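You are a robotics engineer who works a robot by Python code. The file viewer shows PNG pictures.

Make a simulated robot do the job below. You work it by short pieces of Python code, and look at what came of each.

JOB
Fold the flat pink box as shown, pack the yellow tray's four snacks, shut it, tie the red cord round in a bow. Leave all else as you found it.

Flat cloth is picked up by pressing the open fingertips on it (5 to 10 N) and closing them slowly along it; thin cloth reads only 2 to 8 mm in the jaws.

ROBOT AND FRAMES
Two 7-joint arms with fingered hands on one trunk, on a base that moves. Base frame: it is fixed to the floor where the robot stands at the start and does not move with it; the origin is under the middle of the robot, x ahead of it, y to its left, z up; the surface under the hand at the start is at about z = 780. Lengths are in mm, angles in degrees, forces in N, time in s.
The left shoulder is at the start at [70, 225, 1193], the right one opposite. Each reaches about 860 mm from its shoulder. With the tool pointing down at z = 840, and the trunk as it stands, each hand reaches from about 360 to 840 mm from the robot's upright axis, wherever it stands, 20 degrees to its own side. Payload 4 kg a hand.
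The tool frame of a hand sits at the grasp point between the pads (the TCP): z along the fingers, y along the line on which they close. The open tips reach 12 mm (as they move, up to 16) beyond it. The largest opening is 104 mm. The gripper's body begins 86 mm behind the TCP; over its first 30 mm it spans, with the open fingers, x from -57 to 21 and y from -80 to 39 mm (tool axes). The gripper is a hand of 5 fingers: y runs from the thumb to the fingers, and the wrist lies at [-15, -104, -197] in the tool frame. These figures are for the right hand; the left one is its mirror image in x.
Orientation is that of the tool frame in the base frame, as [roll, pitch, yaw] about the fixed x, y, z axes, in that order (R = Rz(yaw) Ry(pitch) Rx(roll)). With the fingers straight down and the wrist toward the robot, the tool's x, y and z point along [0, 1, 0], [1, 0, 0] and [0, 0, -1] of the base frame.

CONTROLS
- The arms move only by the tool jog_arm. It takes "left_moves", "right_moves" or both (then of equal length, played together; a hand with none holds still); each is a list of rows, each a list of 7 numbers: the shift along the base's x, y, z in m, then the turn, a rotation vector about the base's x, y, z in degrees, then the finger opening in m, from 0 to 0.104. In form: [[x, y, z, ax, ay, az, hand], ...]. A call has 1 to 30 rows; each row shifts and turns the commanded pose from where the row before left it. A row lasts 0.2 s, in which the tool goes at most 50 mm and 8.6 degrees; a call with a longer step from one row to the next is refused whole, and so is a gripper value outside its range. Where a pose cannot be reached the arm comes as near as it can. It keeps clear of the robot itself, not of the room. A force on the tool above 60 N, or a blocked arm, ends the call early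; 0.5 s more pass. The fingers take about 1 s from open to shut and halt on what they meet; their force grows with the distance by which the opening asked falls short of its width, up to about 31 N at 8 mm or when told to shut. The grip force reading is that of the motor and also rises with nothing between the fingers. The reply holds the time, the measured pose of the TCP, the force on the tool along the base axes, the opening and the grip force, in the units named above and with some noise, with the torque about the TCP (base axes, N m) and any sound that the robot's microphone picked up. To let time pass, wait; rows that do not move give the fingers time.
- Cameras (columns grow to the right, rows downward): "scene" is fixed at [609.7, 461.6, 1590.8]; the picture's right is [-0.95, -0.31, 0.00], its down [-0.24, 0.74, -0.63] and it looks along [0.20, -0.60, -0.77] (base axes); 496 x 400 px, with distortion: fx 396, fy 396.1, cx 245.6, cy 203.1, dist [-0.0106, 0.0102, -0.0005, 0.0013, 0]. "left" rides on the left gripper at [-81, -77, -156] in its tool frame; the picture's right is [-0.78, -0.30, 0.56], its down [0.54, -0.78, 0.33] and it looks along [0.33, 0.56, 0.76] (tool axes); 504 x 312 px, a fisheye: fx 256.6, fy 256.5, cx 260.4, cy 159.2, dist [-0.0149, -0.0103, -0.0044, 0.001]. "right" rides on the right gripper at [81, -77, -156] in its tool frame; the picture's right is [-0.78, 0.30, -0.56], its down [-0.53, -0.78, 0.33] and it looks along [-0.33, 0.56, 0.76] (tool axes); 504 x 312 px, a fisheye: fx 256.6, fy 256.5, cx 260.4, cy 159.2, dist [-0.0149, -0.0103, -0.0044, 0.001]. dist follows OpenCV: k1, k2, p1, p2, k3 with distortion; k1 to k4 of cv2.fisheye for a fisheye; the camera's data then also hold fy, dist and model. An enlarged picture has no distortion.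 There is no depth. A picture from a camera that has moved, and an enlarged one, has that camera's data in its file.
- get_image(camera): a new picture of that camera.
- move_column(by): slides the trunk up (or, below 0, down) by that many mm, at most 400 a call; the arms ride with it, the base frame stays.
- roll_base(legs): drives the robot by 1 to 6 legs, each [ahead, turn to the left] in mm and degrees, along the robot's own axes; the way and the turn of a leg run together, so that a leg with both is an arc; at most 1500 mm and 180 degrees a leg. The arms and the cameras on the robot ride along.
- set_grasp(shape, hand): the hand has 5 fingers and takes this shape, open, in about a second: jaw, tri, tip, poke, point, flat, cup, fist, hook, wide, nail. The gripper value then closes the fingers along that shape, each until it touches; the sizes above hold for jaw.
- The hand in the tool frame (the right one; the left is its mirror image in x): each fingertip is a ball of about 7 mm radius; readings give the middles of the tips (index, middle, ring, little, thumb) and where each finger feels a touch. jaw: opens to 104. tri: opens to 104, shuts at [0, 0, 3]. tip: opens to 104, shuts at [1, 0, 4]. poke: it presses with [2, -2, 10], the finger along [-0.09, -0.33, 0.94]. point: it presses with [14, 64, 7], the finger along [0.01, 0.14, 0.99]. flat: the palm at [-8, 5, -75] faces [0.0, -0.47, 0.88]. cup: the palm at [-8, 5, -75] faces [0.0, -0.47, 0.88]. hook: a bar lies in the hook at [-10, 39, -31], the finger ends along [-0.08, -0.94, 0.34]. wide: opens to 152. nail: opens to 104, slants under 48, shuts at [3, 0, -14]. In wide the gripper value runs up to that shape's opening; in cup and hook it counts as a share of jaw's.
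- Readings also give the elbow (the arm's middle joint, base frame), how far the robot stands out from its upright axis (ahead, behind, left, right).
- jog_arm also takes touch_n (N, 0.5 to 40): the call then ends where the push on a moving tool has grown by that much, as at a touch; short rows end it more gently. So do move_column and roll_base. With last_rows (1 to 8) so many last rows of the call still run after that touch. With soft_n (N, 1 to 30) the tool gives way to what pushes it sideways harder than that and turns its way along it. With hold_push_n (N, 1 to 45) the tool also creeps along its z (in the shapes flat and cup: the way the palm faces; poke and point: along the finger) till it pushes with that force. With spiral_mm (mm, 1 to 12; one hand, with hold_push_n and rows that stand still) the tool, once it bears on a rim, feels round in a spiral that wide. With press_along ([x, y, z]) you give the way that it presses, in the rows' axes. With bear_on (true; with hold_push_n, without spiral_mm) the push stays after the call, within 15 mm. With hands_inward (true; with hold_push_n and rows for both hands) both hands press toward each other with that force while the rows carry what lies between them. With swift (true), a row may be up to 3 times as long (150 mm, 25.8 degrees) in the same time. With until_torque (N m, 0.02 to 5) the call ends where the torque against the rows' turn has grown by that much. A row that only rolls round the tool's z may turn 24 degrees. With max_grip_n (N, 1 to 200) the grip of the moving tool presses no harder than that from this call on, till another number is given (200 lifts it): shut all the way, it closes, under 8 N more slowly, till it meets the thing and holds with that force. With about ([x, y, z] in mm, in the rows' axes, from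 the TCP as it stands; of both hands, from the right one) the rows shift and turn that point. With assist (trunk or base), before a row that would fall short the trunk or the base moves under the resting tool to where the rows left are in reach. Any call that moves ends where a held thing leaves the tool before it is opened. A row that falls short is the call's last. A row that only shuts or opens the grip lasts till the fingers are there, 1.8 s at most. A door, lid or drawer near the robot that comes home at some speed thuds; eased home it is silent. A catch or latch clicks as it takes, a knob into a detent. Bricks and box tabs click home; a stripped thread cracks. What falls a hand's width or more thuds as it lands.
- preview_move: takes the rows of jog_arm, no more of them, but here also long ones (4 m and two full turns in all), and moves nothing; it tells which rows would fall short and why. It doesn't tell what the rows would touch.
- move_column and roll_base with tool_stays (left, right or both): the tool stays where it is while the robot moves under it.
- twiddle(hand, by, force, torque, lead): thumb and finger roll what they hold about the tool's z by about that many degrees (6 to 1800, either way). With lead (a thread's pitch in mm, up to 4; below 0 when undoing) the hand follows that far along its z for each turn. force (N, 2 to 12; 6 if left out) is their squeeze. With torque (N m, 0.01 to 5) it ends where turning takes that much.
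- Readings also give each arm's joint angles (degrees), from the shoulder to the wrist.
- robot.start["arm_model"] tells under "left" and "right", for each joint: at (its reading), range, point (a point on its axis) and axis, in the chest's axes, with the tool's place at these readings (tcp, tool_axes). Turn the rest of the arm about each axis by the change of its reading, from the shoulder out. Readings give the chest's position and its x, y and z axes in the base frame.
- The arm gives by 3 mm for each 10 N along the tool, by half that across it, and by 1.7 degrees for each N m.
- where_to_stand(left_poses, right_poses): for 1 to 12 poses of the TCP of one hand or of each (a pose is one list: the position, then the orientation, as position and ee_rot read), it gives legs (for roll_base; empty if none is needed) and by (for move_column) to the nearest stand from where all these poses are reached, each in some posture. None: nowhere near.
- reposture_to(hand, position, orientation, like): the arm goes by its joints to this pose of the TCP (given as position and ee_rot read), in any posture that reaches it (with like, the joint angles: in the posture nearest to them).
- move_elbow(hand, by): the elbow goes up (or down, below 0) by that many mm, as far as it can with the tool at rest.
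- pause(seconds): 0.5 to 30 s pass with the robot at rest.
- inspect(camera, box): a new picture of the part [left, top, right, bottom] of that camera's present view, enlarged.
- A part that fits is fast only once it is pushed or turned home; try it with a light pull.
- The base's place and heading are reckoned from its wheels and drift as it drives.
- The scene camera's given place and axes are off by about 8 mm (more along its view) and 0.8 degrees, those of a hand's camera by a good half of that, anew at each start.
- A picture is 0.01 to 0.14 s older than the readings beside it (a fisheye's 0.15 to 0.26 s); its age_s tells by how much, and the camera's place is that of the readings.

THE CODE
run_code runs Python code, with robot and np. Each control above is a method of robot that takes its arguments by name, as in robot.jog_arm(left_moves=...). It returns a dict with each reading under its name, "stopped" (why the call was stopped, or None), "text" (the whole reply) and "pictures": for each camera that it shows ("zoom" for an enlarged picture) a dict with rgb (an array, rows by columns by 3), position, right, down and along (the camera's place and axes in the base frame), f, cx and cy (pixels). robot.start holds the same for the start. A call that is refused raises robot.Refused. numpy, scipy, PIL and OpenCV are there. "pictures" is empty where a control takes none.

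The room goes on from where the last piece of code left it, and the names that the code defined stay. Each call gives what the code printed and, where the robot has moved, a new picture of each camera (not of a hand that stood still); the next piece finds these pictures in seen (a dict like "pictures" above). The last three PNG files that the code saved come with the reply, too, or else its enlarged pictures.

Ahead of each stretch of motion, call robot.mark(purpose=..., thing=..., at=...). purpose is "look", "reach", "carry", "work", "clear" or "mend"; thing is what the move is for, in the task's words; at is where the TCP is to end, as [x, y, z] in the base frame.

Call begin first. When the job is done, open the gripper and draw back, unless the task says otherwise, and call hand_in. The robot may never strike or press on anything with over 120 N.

Request:
begin()

```text
The code runs in /workdir/runs/start0.
time: 0.0
left_position: [546.6, 208.8, 994.3]
left_ee_rot: [-179.9, 0.0, 90.0]
left_ft_force: [-0.5, 0.7, 0.2]
left_moment: [-0.04, 0.06, 0.03]
left_gripper_width: 103.6
left_grasp_force: 0.1
left_shape: jaw
left_fingertips: [[-6.1, 58.3, 3.2], [10.6, 58.9, 3.9], [27.5, 60.4, 0.7], [43.1, 56.8, -19.9], [0.2, -59.8, 2.0]]
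left_joint angles: [37.1, 20.8, -15.2, 116.5, 21.4, -109.5, 23.6]
left_elbow: [271.8, 339.4, 956.7]
right_position: [469.7, -138.5, 945.4]
right_ee_rot: [-179.9, 0.0, 90.0]
right_ft_force: [-0.8, -0.5, 0.5]
right_moment: [-0.01, 0.02, -0.01]
right_gripper_width: 103.4
right_grasp_force: 0.1
right_shape: jaw
right_fingertips: [[5.4, 57.8, 3.0], [-11.2, 59.1, 3.6], [-27.8, 59.1, 0.0], [-43.6, 56.8, -19.1], [0.0, -59.6, 2.1]]
right_joint angles: [20.7, 3.5, -17.3, 130.0, -1.7, -113.5, 16.9]
right_elbow: [205.0, -237.8, 892.6]
trunk travel left (down, up): [-688.0, 252.0]
robot x, y, heading: [-1.1, -5.1, 0.3]
stands out: [622.0, 270.0, 406.0, 308.0]
chest position: [0.9, 0.8, 1191.8]
chest axes: [[1.0, 0.0, -0.0002], [0.0, 1.0, -0.0001], [0.0002, 0.0001, 1.0]]
at 0 s; pictures: scene, right, left
```

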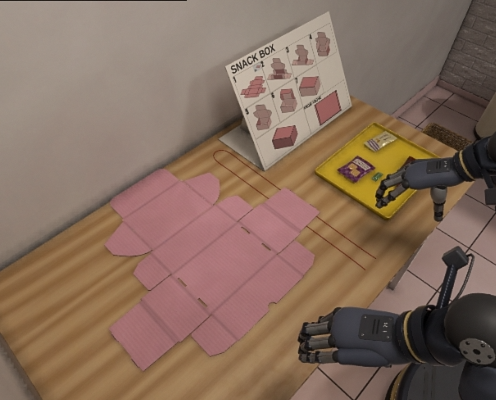

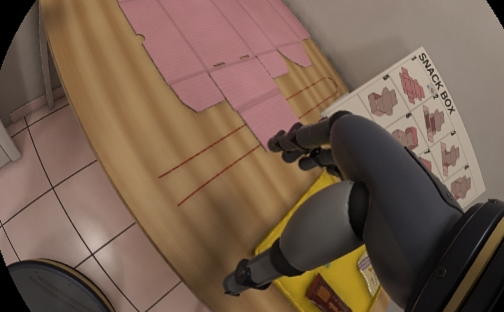

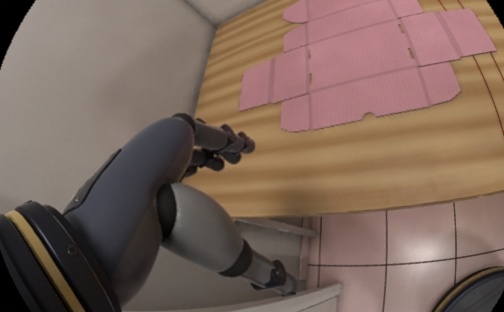

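```python
from PIL import Image
import cv2
def save(p,name):
    Image.fromarray(p['rgb'] if isinstance(p,dict) else p).save(name)
print(robot.start.keys())
print({k:(v if k!='rgb' else v.shape) for k,v in robot.start['pictures']['scene'].items()})
r=robot.inspect(camera='scene',box=[220,10,360,170]); save(r['pictures']['zoom'],'a.png'); print(r['text']); print({k:(v if k!='rgb' else v.shape) for k,v in r['pictures']['zoom'].items()})
r=robot.inspect(camera='scene',box=[90,140,390,380]); save(r['pictures']['zoom'],'b.png')
r=robot.inspect(camera='scene',box=[305,110,455,230]); save(r['pictures']['zoom'],'c.png')
print(robot.start['arm_model'])
```

```text
dict_keys(['stopped', 'text', 'time', 'left_position', 'left_ee_rot', 'left_ft_force', 'left_moment', 'left_gripper_width', 'left_grasp_force', 'left_shape', 'left_fingertips', 'left_joint angles', 'left_elbow', 'right_position', 'right_ee_rot', 'right_ft_force', 'right_moment', 'right_gripper_width', 'right_grasp_force', 'right_shape', 'right_fingertips', 'right_joint angles', 'right_elbow', 'trunk travel left (down, up)', 'robot x, y, heading', 'stands out', 'chest position', 'chest axes', 'pictures', 'arm_model'])
{'position': array([ 609.7,  461.6, 1590.8]), 'right': array([-0.9505, -0.3109,  0.    ]), 'down': array([-0.2407,  0.7361, -0.6327]), 'along': array([ 0.1967, -0.6013, -0.7744]), 'f': 396.0, 'cx': 245.6, 'cy': 203.1, 'fy': 396.1, 'dist': array([-0.0106,  0.0102, -0.0005,  0.0013,  0.    ]), 'model': 'radial', 'age_s': 0.073, 'rgb': (400, 496, 3)}
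2.46 times; it has an f, cx and cy of its own
{'position': array([ 609.7,  461.6, 1590.8]), 'right': array([-0.9505, -0.3109,  0.    ]), 'down': array([-0.2407,  0.7361, -0.6327]), 'along': array([ 0.1967, -0.6013, -0.7744]), 'f': 974.1, 'cx': 138.9, 'cy': 475.5, 'age_s': 0.073, 'rgb': (394, 496, 3)}
{'left': {'at': [37.05, 20.8, -15.2, 116.46, 21.37, -109.52, 23.62], 'range': [[-66.0, 170.0], [-23.0, 147.0], [-147.0, 147.0], [2.0, 144.0], [-164.0, 164.0], [-115.0, 115.0], [-172.0, 172.0]], 'point': [[69.8, 154.9, 0.1], [69.8, 224.9, 0.1], [125.6, 260.1, -73.8], [272.3, 337.2, -235.9], [338.2, 303.9, -166.7], [441.2, 224.3, -0.9], [474.3, 224.3, -44.9]], 'axis': [[0.0, -1.0, -0.0001], [0.798, 0.0, 0.6027], [-0.5634, -0.3552, 0.7459], [-0.0027, -0.9021, -0.4316], [-0.4886, 0.3777, -0.7865], [-0.3204, -0.9161, -0.2409], [-0.6017, 0.0003, 0.7988]], 'slides': [False, False, False, False, False, False, False], 'tcp': [545.6, 209.3, -198.2], 'tool_axes': [[0.0003, 1.0, -0.0002], [1.0, -0.0003, -0.0002], [-0.0002, -0.0002, -1.0]]}, 'right': {'at': [20.73, 3.54, -17.27, 130.04, -1.66, -113.46, 16.89], 'range': [[-66.0, 170.0], [-23.0, 147.0], [-147.0, 147.0], [2.0, 144.0], [-164.0, 164.0], [-115.0, 115.0], [-172.0, 172.0]], 'point': [[69.8, -155.1, 0.1], [69.8, -225.1, 0.1], [104.8, -231.2, -92.3], [204.4, -239.5, -301.5], [267.2, -210.2, -227.8], [364.4, -154.0, -49.4], [397.5, -154.0, -93.3]], 'axis': [[0.0, -1.0, -0.0001], [-0.9352, 0.0, -0.3541], [0.3534, -0.0618, -0.9334], [0.2567, -0.9531, 0.1603], [0.4613, 0.2666, 0.8462], [0.232, -0.9569, 0.1749], [0.6018, -0.0001, -0.7986]], 'slides': [False, False, False, False, False, False, False], 'tcp': [468.9, -139.0, -246.6], 'tool_axes': [[0.0001, 1.0, 0.0], [1.0, -0.0001, 0.0], [0.0, 0.0, -1.0]]}}
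at 0 s; pictures: a.png, b.png, c.png
```

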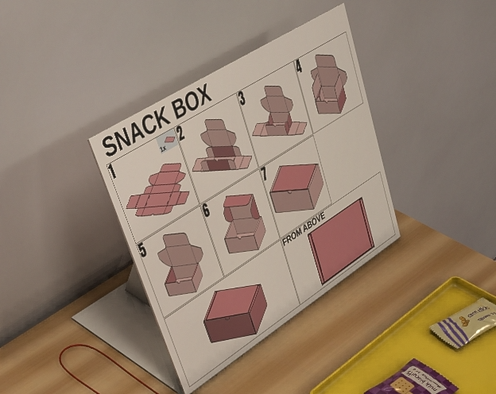

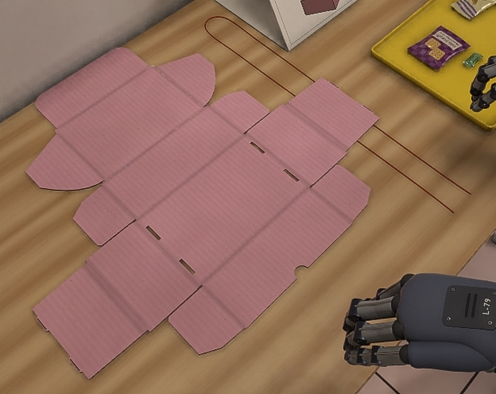

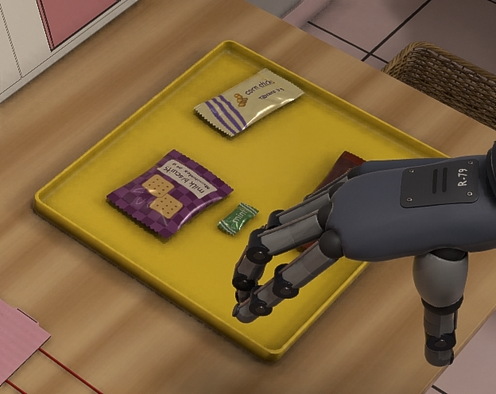

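```python
def zoom(cam,box,name=None,up=2):
    r=robot.inspect(camera=cam,box=[int(b) for b in box]); p=r['pictures']['zoom']
    if name:
        im=cv2.resize(p['rgb'],None,fx=up,fy=up,interpolation=cv2.INTER_CUBIC); Image.fromarray(im).save(name)
    return p
p=zoom('scene',[228,45,300,110],'a.png')
p=zoom('scene',[275,20,347,100],'b.png')
p=zoom('scene',[243,75,325,160],'c.png')
```

```text
at 0 s; pictures: a.png, b.png, c.png
```

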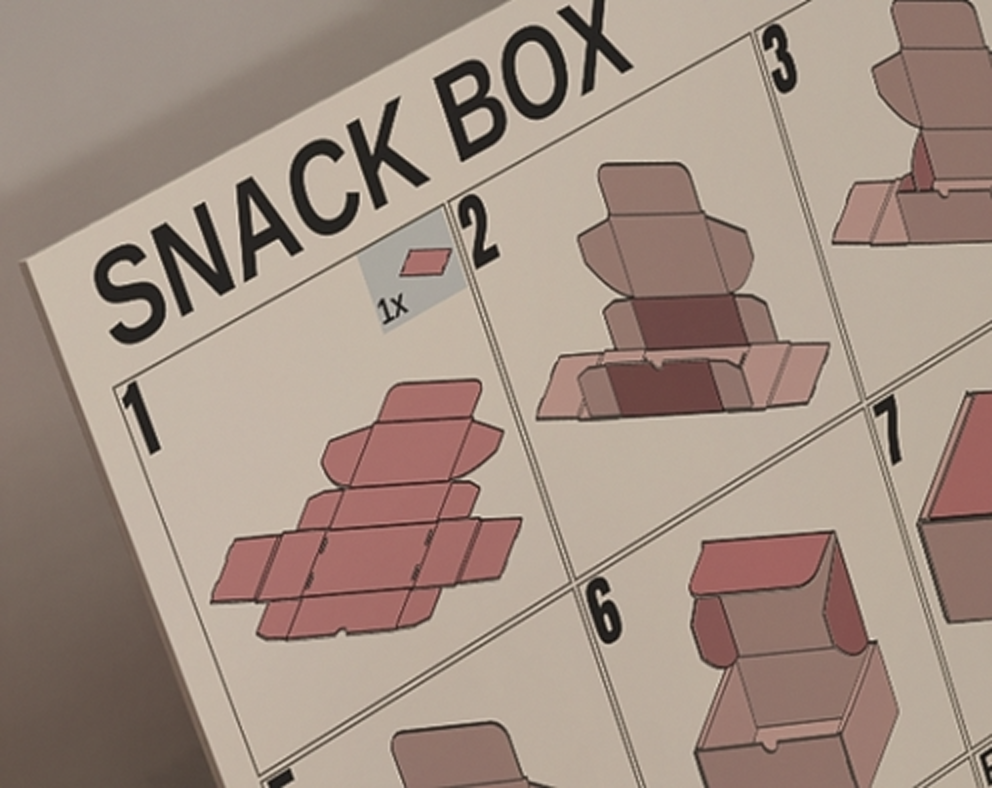

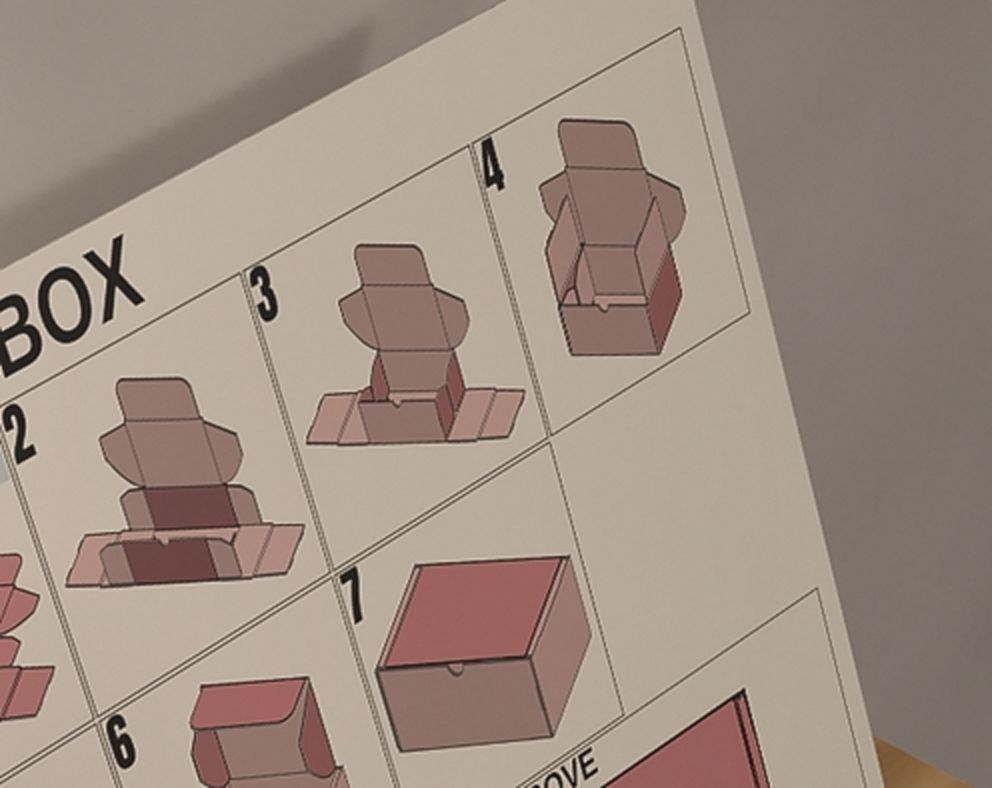

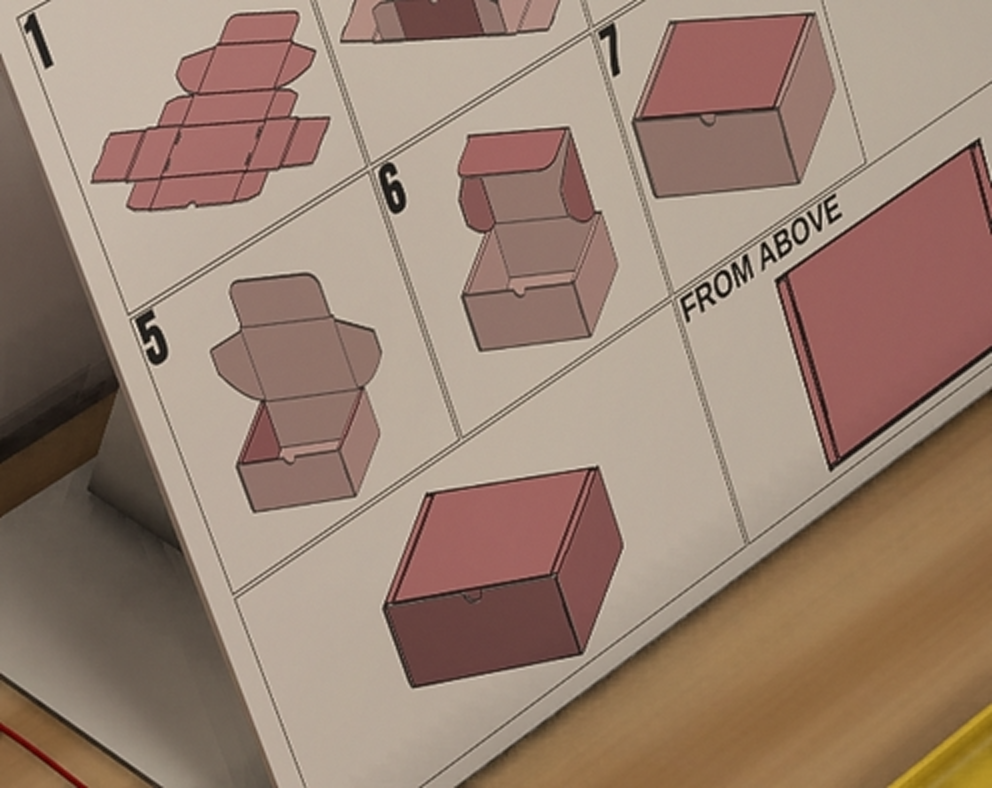

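```python
p=zoom('right',[350,50,470,135],'a.png')
p=zoom('right',[380,100,500,210],'b.png')
p=zoom('right',[110,0,350,210],'c.png')
```

```text
at 0 s; pictures: a.png, b.png, c.png
```

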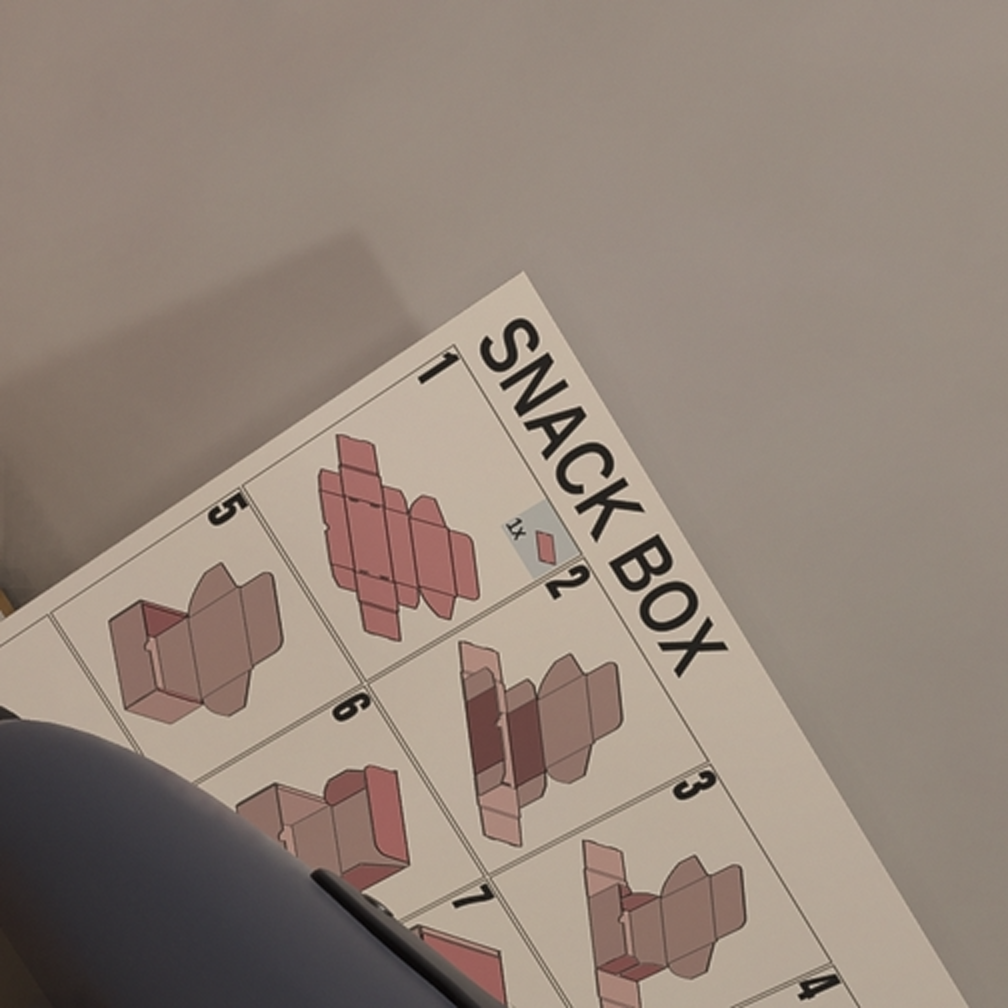

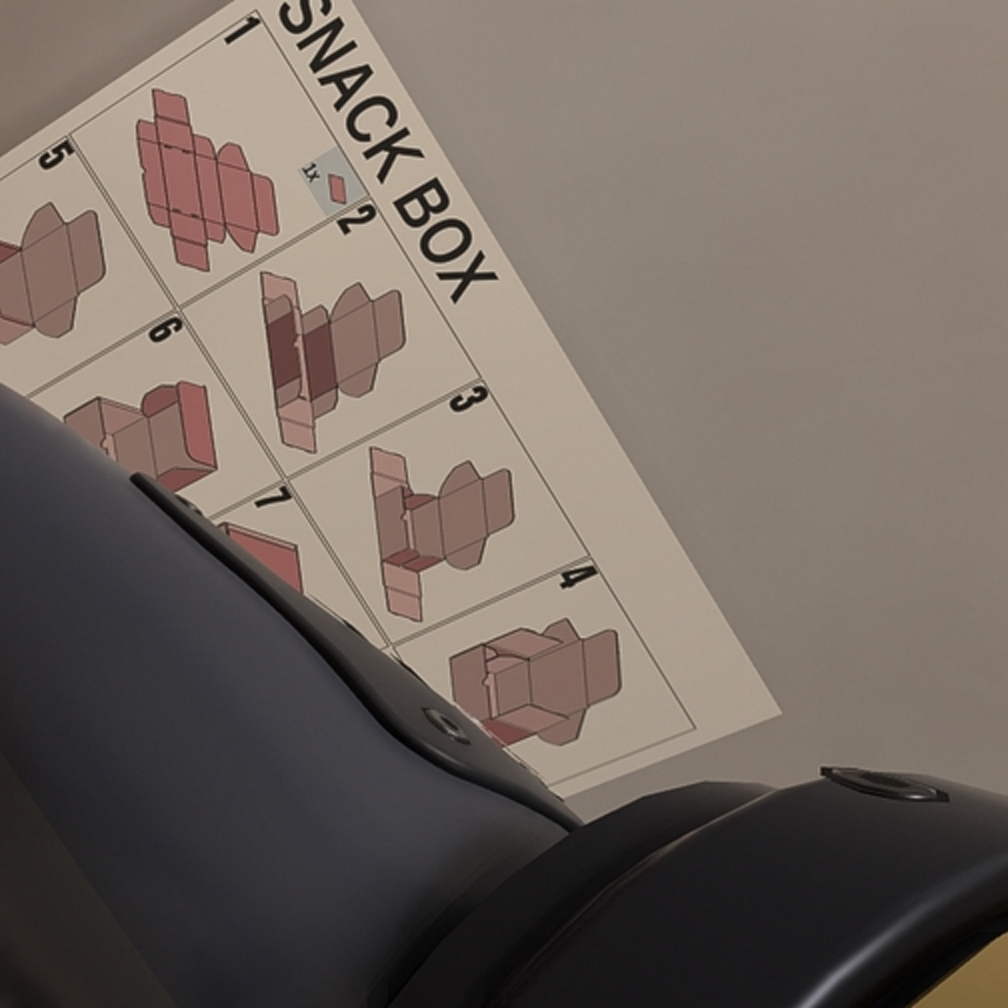

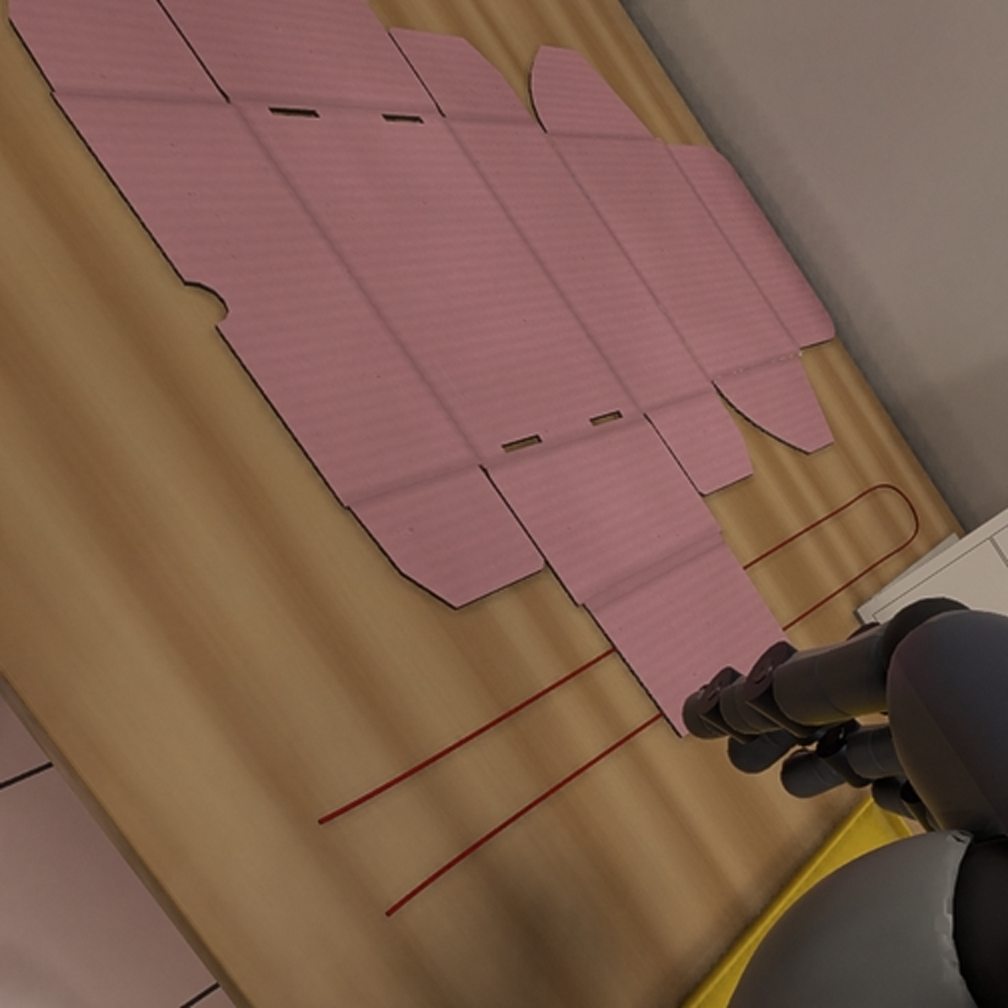

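```python
def proj(p,P):
    P=np.atleast_2d(np.asarray(P,float)); d=P-p['position']
    x=d@p['right']; y=d@p['down']; z=d@p['along']
    z=np.where(z<1e-6,1e-6,z)
    a=x/z; b=y/z
    if 'dist' in p and p.get('model')is not None:
        k=p['dist']
        if len(k)==4:
            r=np.hypot(a,b)+1e-12; th=np.arctan(r); td=th*(1+k[0]*th**2+k[1]*th**4+k[2]*th**6+k[3]*th**8); a=a*td/r; b=b*td/r
        else:
            r2=a*a+b*b; f=1+k[0]*r2+k[1]*r2**2+k[4]*r2**3
            a,b=a*f+2*k[2]*a*b+k[3]*(r2+2*a*a), b*f+k[2]*(r2+2*b*b)+2*k[3]*a*b
    return np.stack([p['cx']+p['f']*a,p['cy']+p.get('fy',p['f'])*b],-1)
def ray(p,u,v):
    a=(u-p['cx'])/p['f']; b=(v-p['cy'])/p.get('fy',p['f'])
    if 'dist' in p and p.get('model') is not None:
        K=np.eye(3); pts=np.array([[[a,b]]],float)
        if len(p['dist'])==4: a,b=cv2.fisheye.undistortPoints(pts,K,np.array(p['dist']))[0,0]
        else: a,b=cv2.undistortPoints(pts,K,np.array(p['dist']))[0,0]
    d=p['along']+a*p['right']+b*p['down']; return d/np.linalg.norm(d)
def hit(p,u,v,z=780):
    d=ray(p,u,v); return p['position']+d*(z-p['position'][2])/d[2]
def tri(obs):
    A=np.zeros((3,3)); b=np.zeros(3)
    for p,u,v in obs:
        d=ray(p,u,v); M=np.eye(3)-np.outer(d,d); A+=M; b+=M@p['position']
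    X=np.linalg.solve(A,b)
    return X,[np.linalg.norm(np.cross(X-p['position'],ray(p,u,v))) for p,u,v in obs]
def plan(ps,xr,yr,z=780,s=1.5,grid=50,name=None):
    # up=+x, left=+y
    xs=np.arange(xr[1],xr[0],-1/s); ys=np.arange(yr[1],yr[0],-1/s)
    X,Y=np.meshgrid(xs,ys,indexing='ij'); P=np.stack([X,Y,np.full_like(X,z)],-1).reshape(-1,3)
    out=np.zeros(X.shape+(3,),np.uint8)
    for p in ps:
        uv=proj(p,P).reshape(X.shape+(2,)).astype(np.float32); h,w=p['rgb'].shape[:2]
        m=(uv[...,0]>=1)&(uv[...,0]<w-2)&(uv[...,1]>=1)&(uv[...,1]<h-2)&(((P-p['position'])@p['along']).reshape(X.shape)>1)
        im=cv2.remap(p['rgb'],uv[...,0],uv[...,1],cv2.INTER_CUBIC); out[m]=im[m]
    if grid:
        o=out.copy()
        for x in range(int(np.ceil(xr[0]/grid))*grid,int(xr[1]),grid):
            r=int(round((xr[1]-x)*s)); cv2.line(o,(0,r),(out.shape[1],r),(0,255,255),1); cv2.putText(out,str(x),(2,r-2),0,0.4,(255,255,255),1)
        for y in range(int(np.ceil(yr[0]/grid))*grid,int(yr[1]),grid):
            c=int(round((yr[1]-y)*s)); cv2.line(o,(c,0),(c,out.shape[0]),(0,255,255),1); cv2.putText(out,str(y),(c+2,12),0,0.4,(255,255,255),1)
        out=cv2.addWeighted(out,0.75,o,0.25,0)
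    if name: Image.fromarray(out).save(name)
    return out
def tiles(cam,box,nx,ny):
    l,t,r,b=box; ps=[]
    for i in range(nx):
        for j in range(ny):
            ps.append(zoom(cam,[max(0,l+(r-l)*i/nx-3),max(0,t+(b-t)*j/ny-3),min(496 if cam=='scene' else 504,l+(r-l)*(i+1)/nx+3),min(400 if cam=='scene' else 312,t+(b-t)*(j+1)/ny+3)]))
    return ps
S0=tiles('scene',[0,80,496,400],5,4)
o=plan([robot.start['pictures']['scene']]+S0,(380,1150),(-520,600),s=1.2,name='a.png')
L0=tiles('left',[180,0,504,230],3,2); R0=tiles('right',[40,0,400,312],3,3)
o=plan(L0,(380,1150),(-520,600),s=1.2,name='b.png')
o=plan(R0,(380,1150),(-520,600),s=1.2,name='c.png')
```

```text
at 0 s; pictures: a.png, b.png, c.png
```

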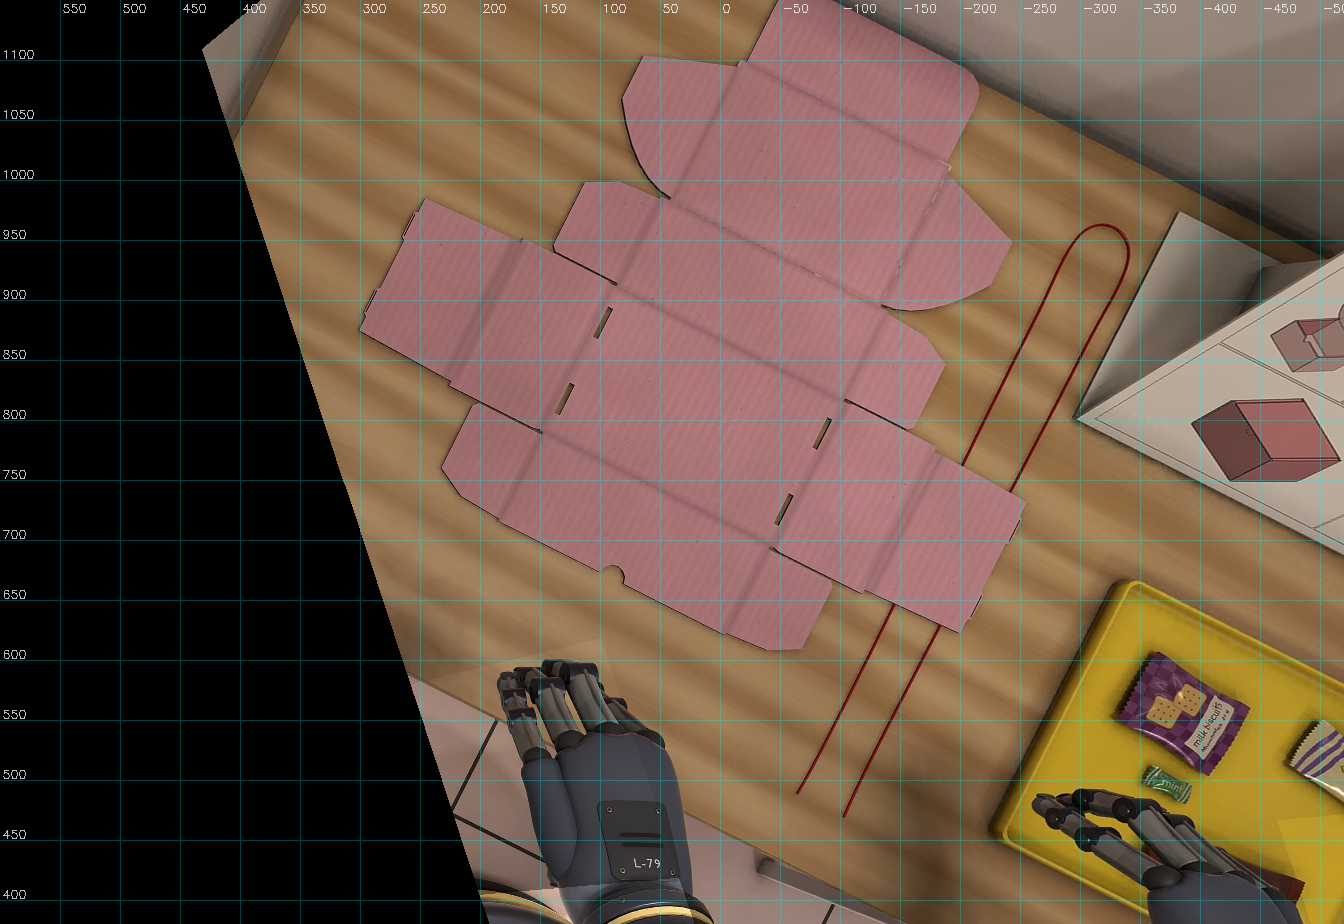

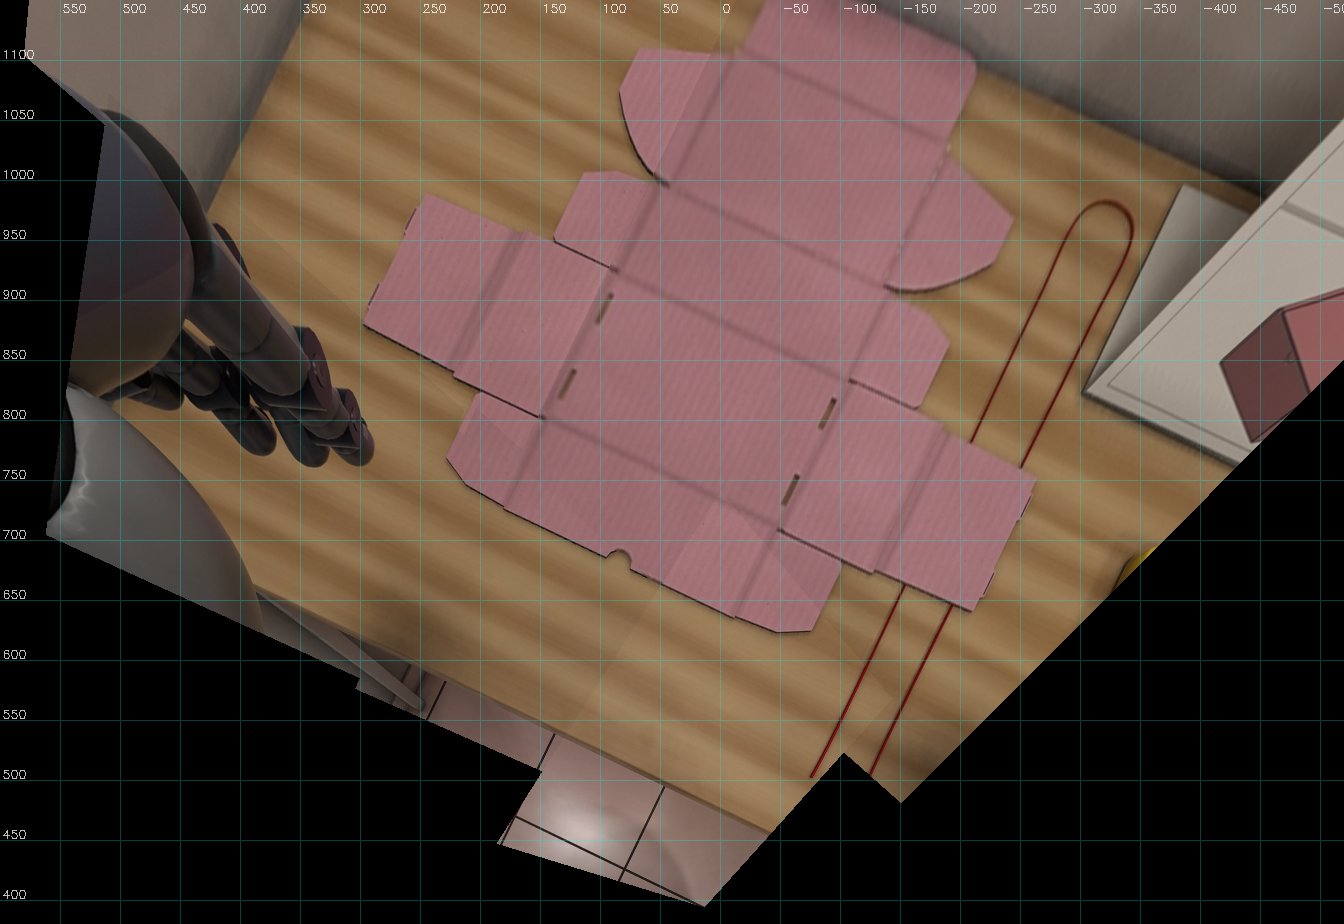

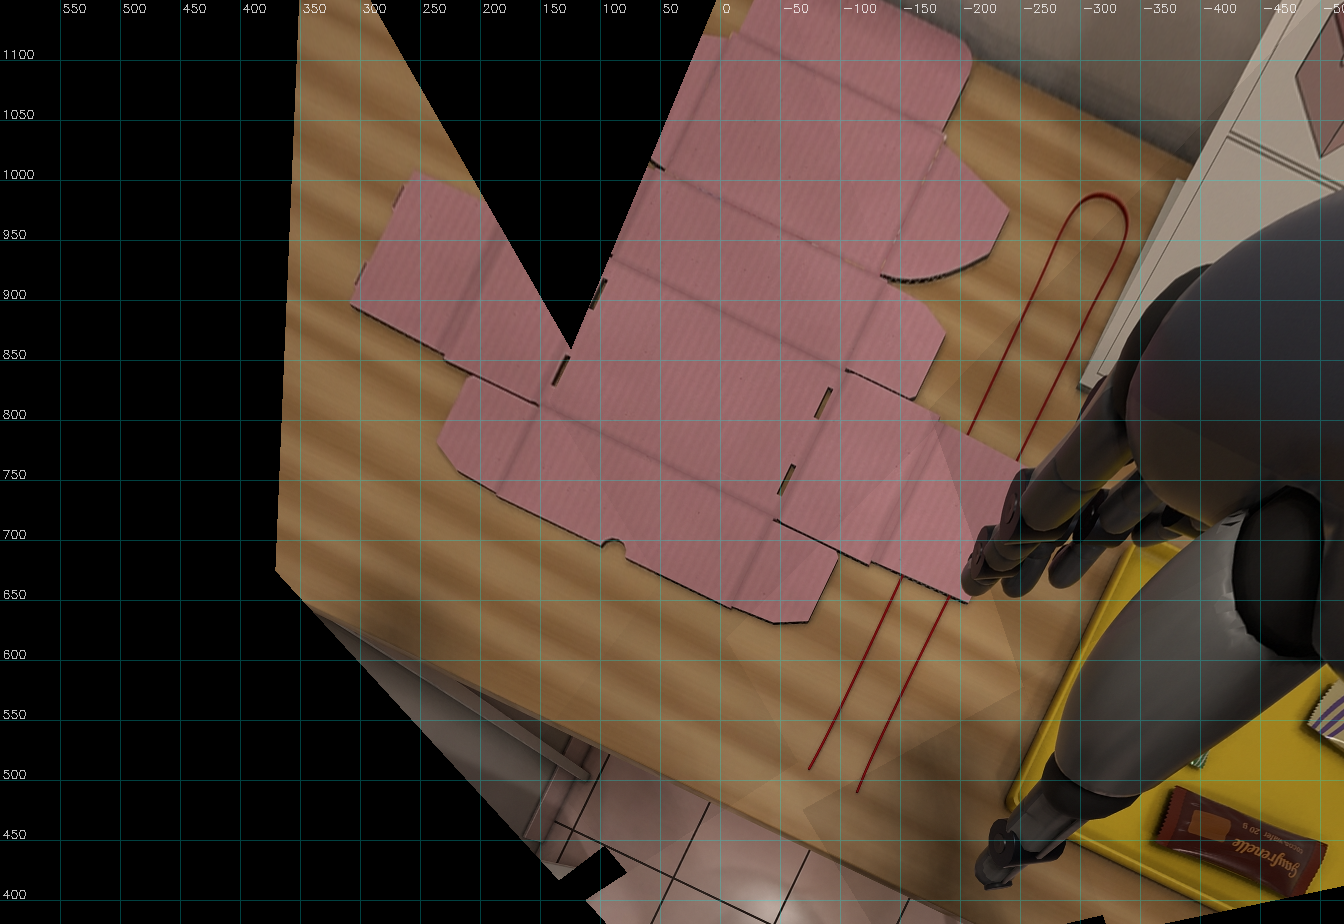

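```python
p=zoom('scene',[100,290,190,380],'a.png')
p=zoom('scene',[95,160,225,290],'b.png')
p=zoom('right',[160,70,290,170],'c.png')
```

```text
at 0 s; pictures: a.png, b.png, c.png
```

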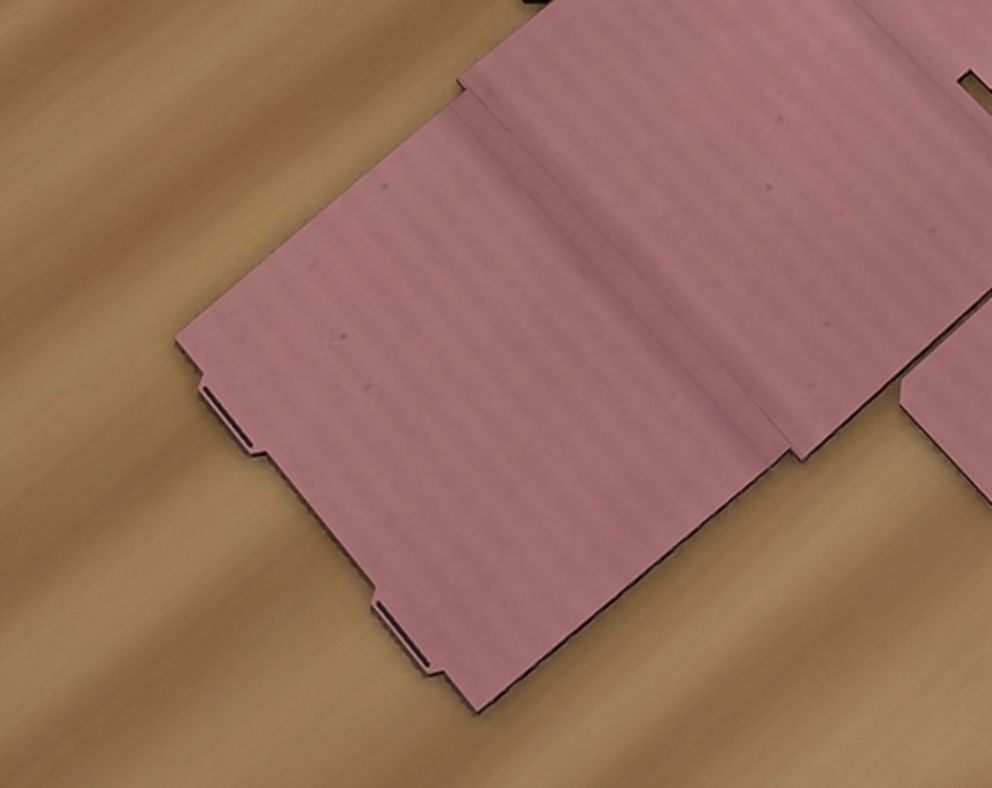

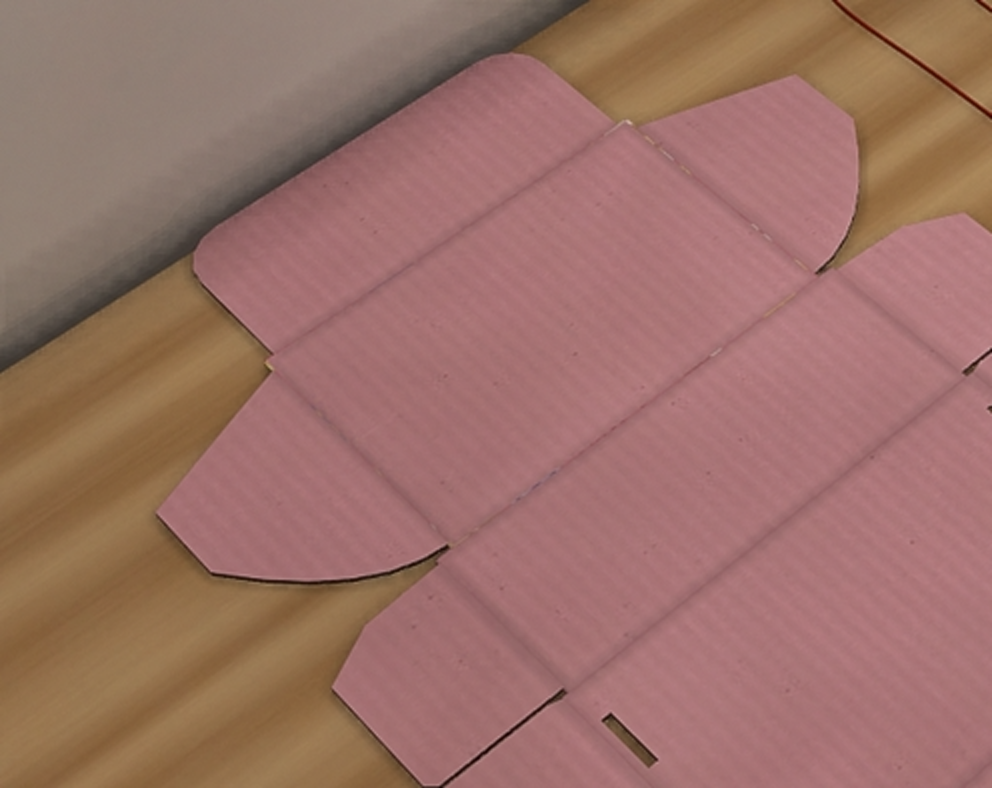

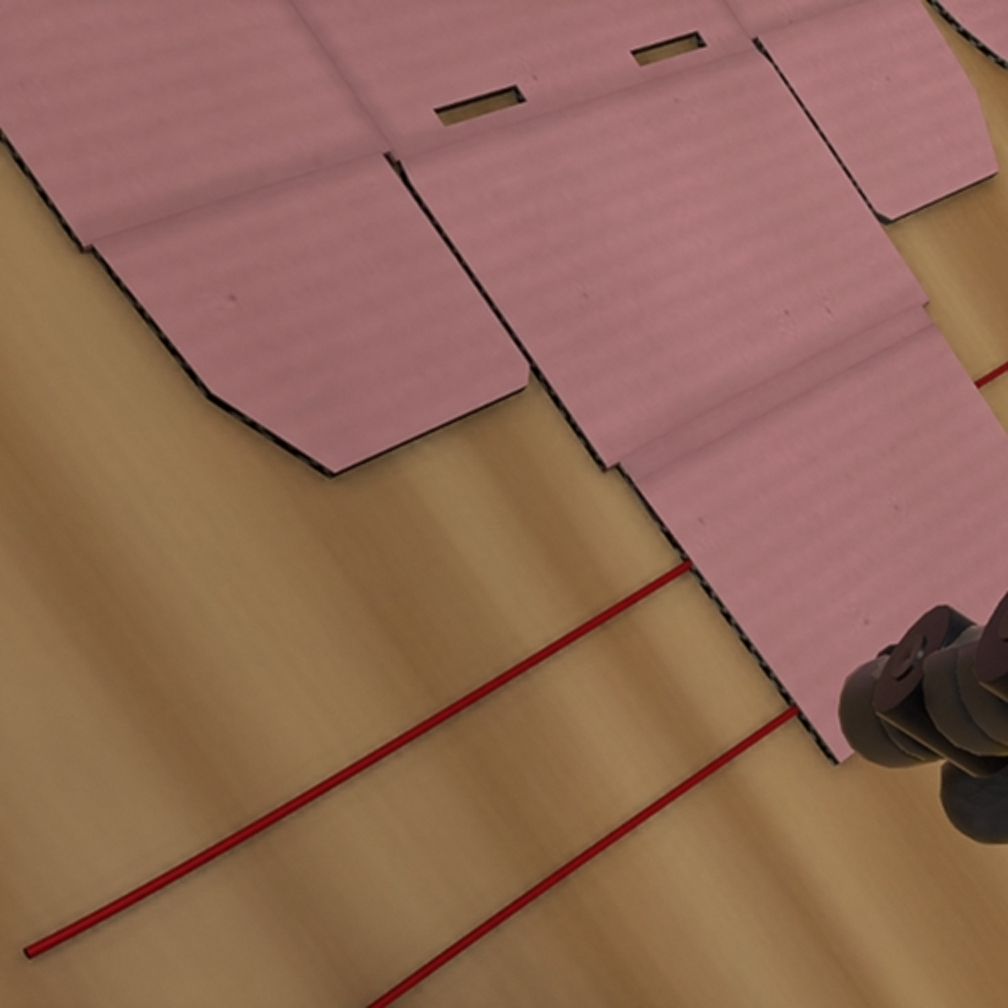

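```python
p=zoom('left',[150,150,504,312],'a.png')
p=zoom('right',[0,0,220,312],'b.png')
p=zoom('scene',[300,200,496,400],'c.png')
```

```text
at 0 s; pictures: a.png, b.png, c.png
```

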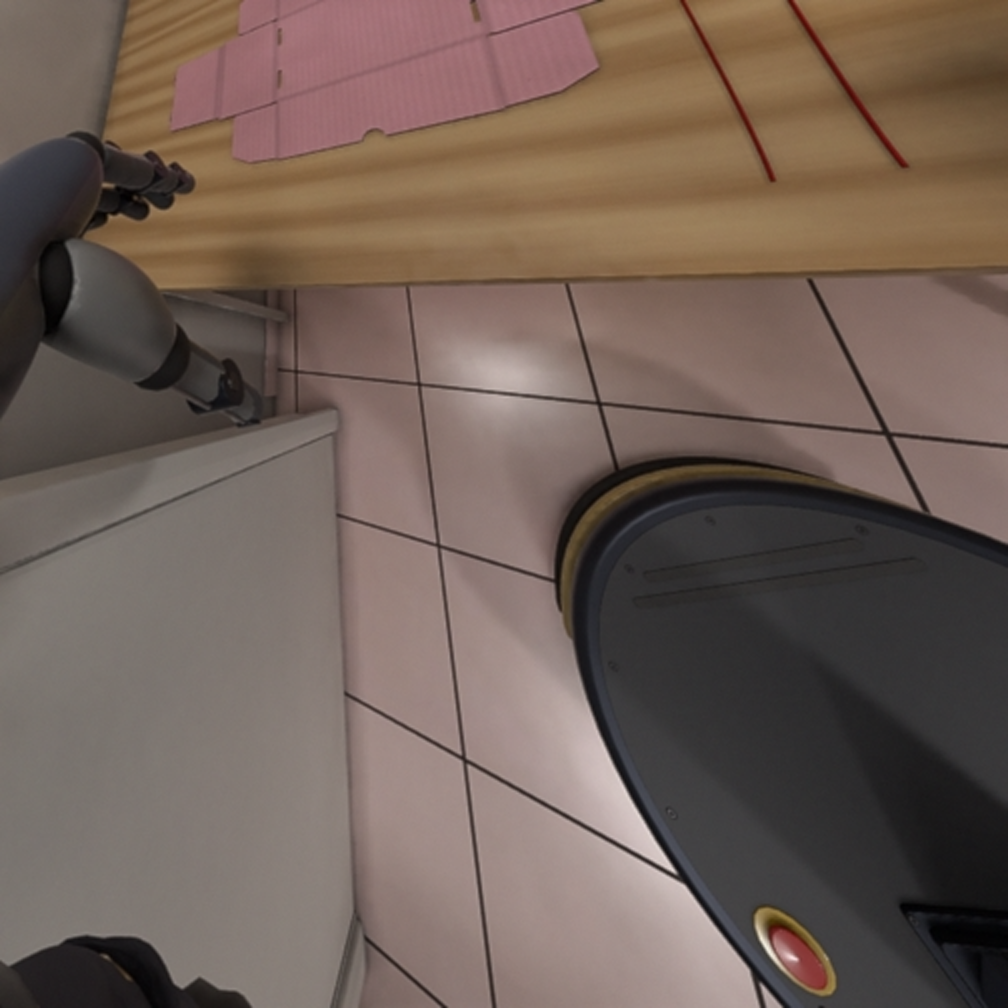

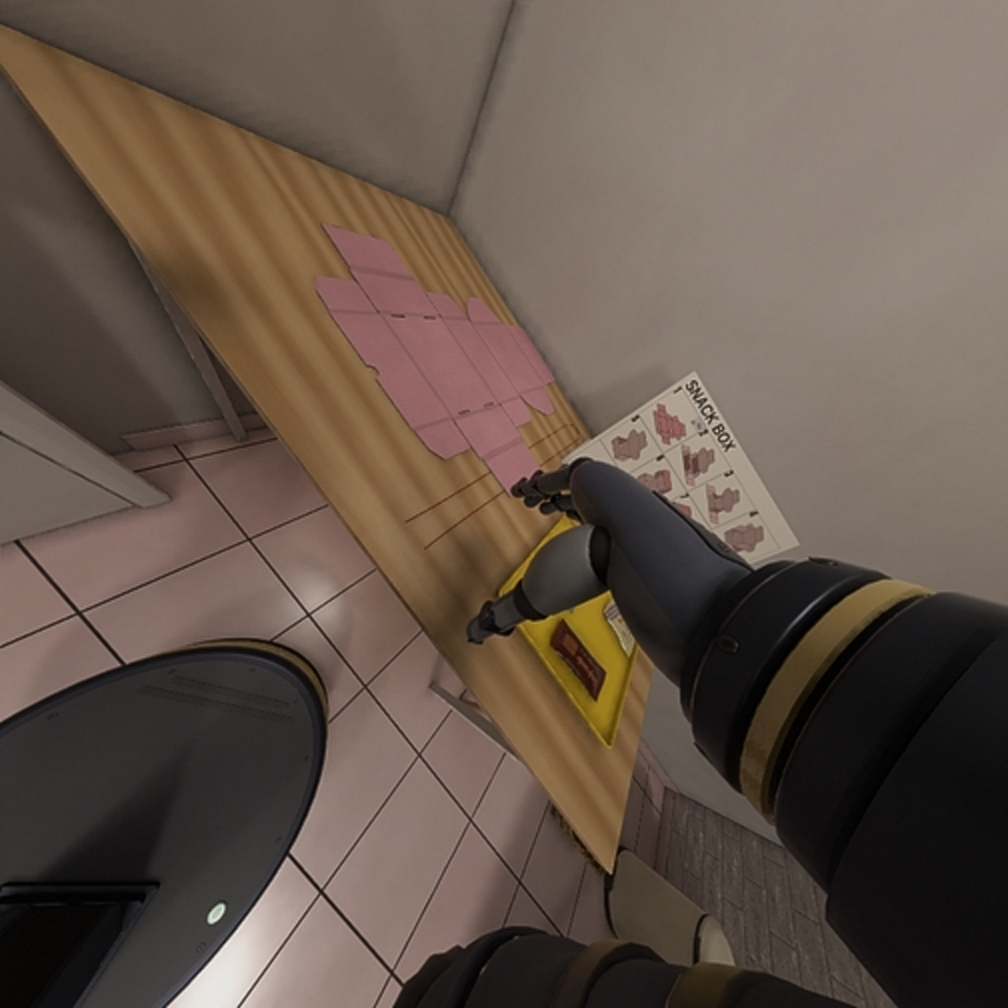

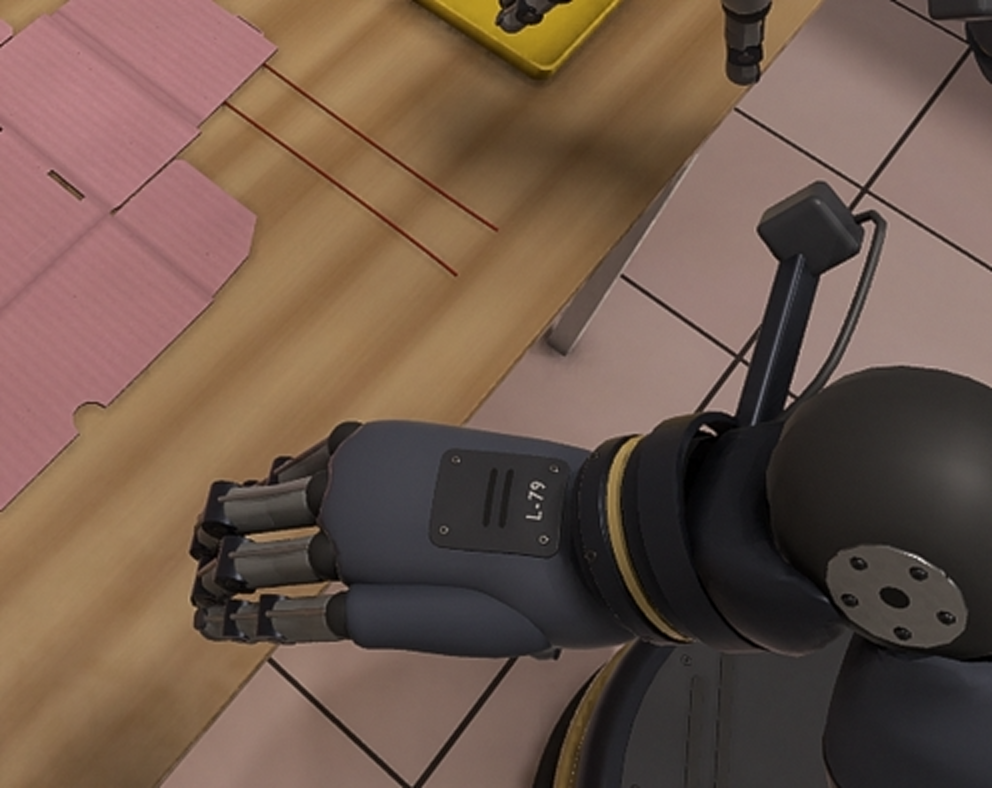

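```python
pl=zoom('left',[150,150,504,312]); pr=zoom('right',[0,0,220,312])
th=np.radians(-26.0); ev=np.array([np.cos(th),np.sin(th),0]); eu=np.array([-np.sin(th),np.cos(th),0])
vu=lambda P:np.round([P@ev,P@eu,P[2]],1)
for nm,(a,b) in dict(c1=(338,410),c2=(355,915),leg=(272,395),skirt=(297,400),basefront=(700,457),baseleft=(555,570)).items(): print(nm,vu(hit(pl,a/2,b/2,0)))
for nm,(a,b) in dict(c1=(168,503),c2=(0,545),leg=(243,437),leg2=(433,686),skirt=(130,447)).items(): print(nm,vu(hit(pr,a/2,b/2,0)))
for nm,(a,b) in dict(FL=(0,27),BL=(450,217),FR=(612,873),e=(300,468)).items(): print(nm,vu(hit(pr,a/2,b/2,780)))
print(tri([(pl,338/2,410/2),(pr,168/2,503/2)]))
p=zoom('left',[0,100,260,312],'a.png')
p=zoom('left',[0,0,300,200],'b.png')
```

```text
c1 [228.2 642.    0. ]
c2 [-618.7  655.     0. ]
leg [240.4 831.6   0. ]
skirt [237.2 755.1   0. ]
basefront [243.7  14.3   0. ]
baseleft [ 14.4 250.7   0. ]
c1 [222.9 655.5   0. ]
c2 [-24.4 675.4   0. ]
leg [467.8 811.1   0. ]
leg2 [ 474.6 -365.9    0. ]
skirt [232.7 854.    0. ]
FL [449.6 829.7 780. ]
BL [1093.1  836.4  780. ]
FR [ 439.4 -383.8  780. ]
e [429.1 270.5 780. ]
(array([483.64090949, 457.51475606,  66.52028035]), [np.float64(1.8698647066983862), np.float64(1.8698647066982543)])
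at 0 s; pictures: a.png, b.png
```

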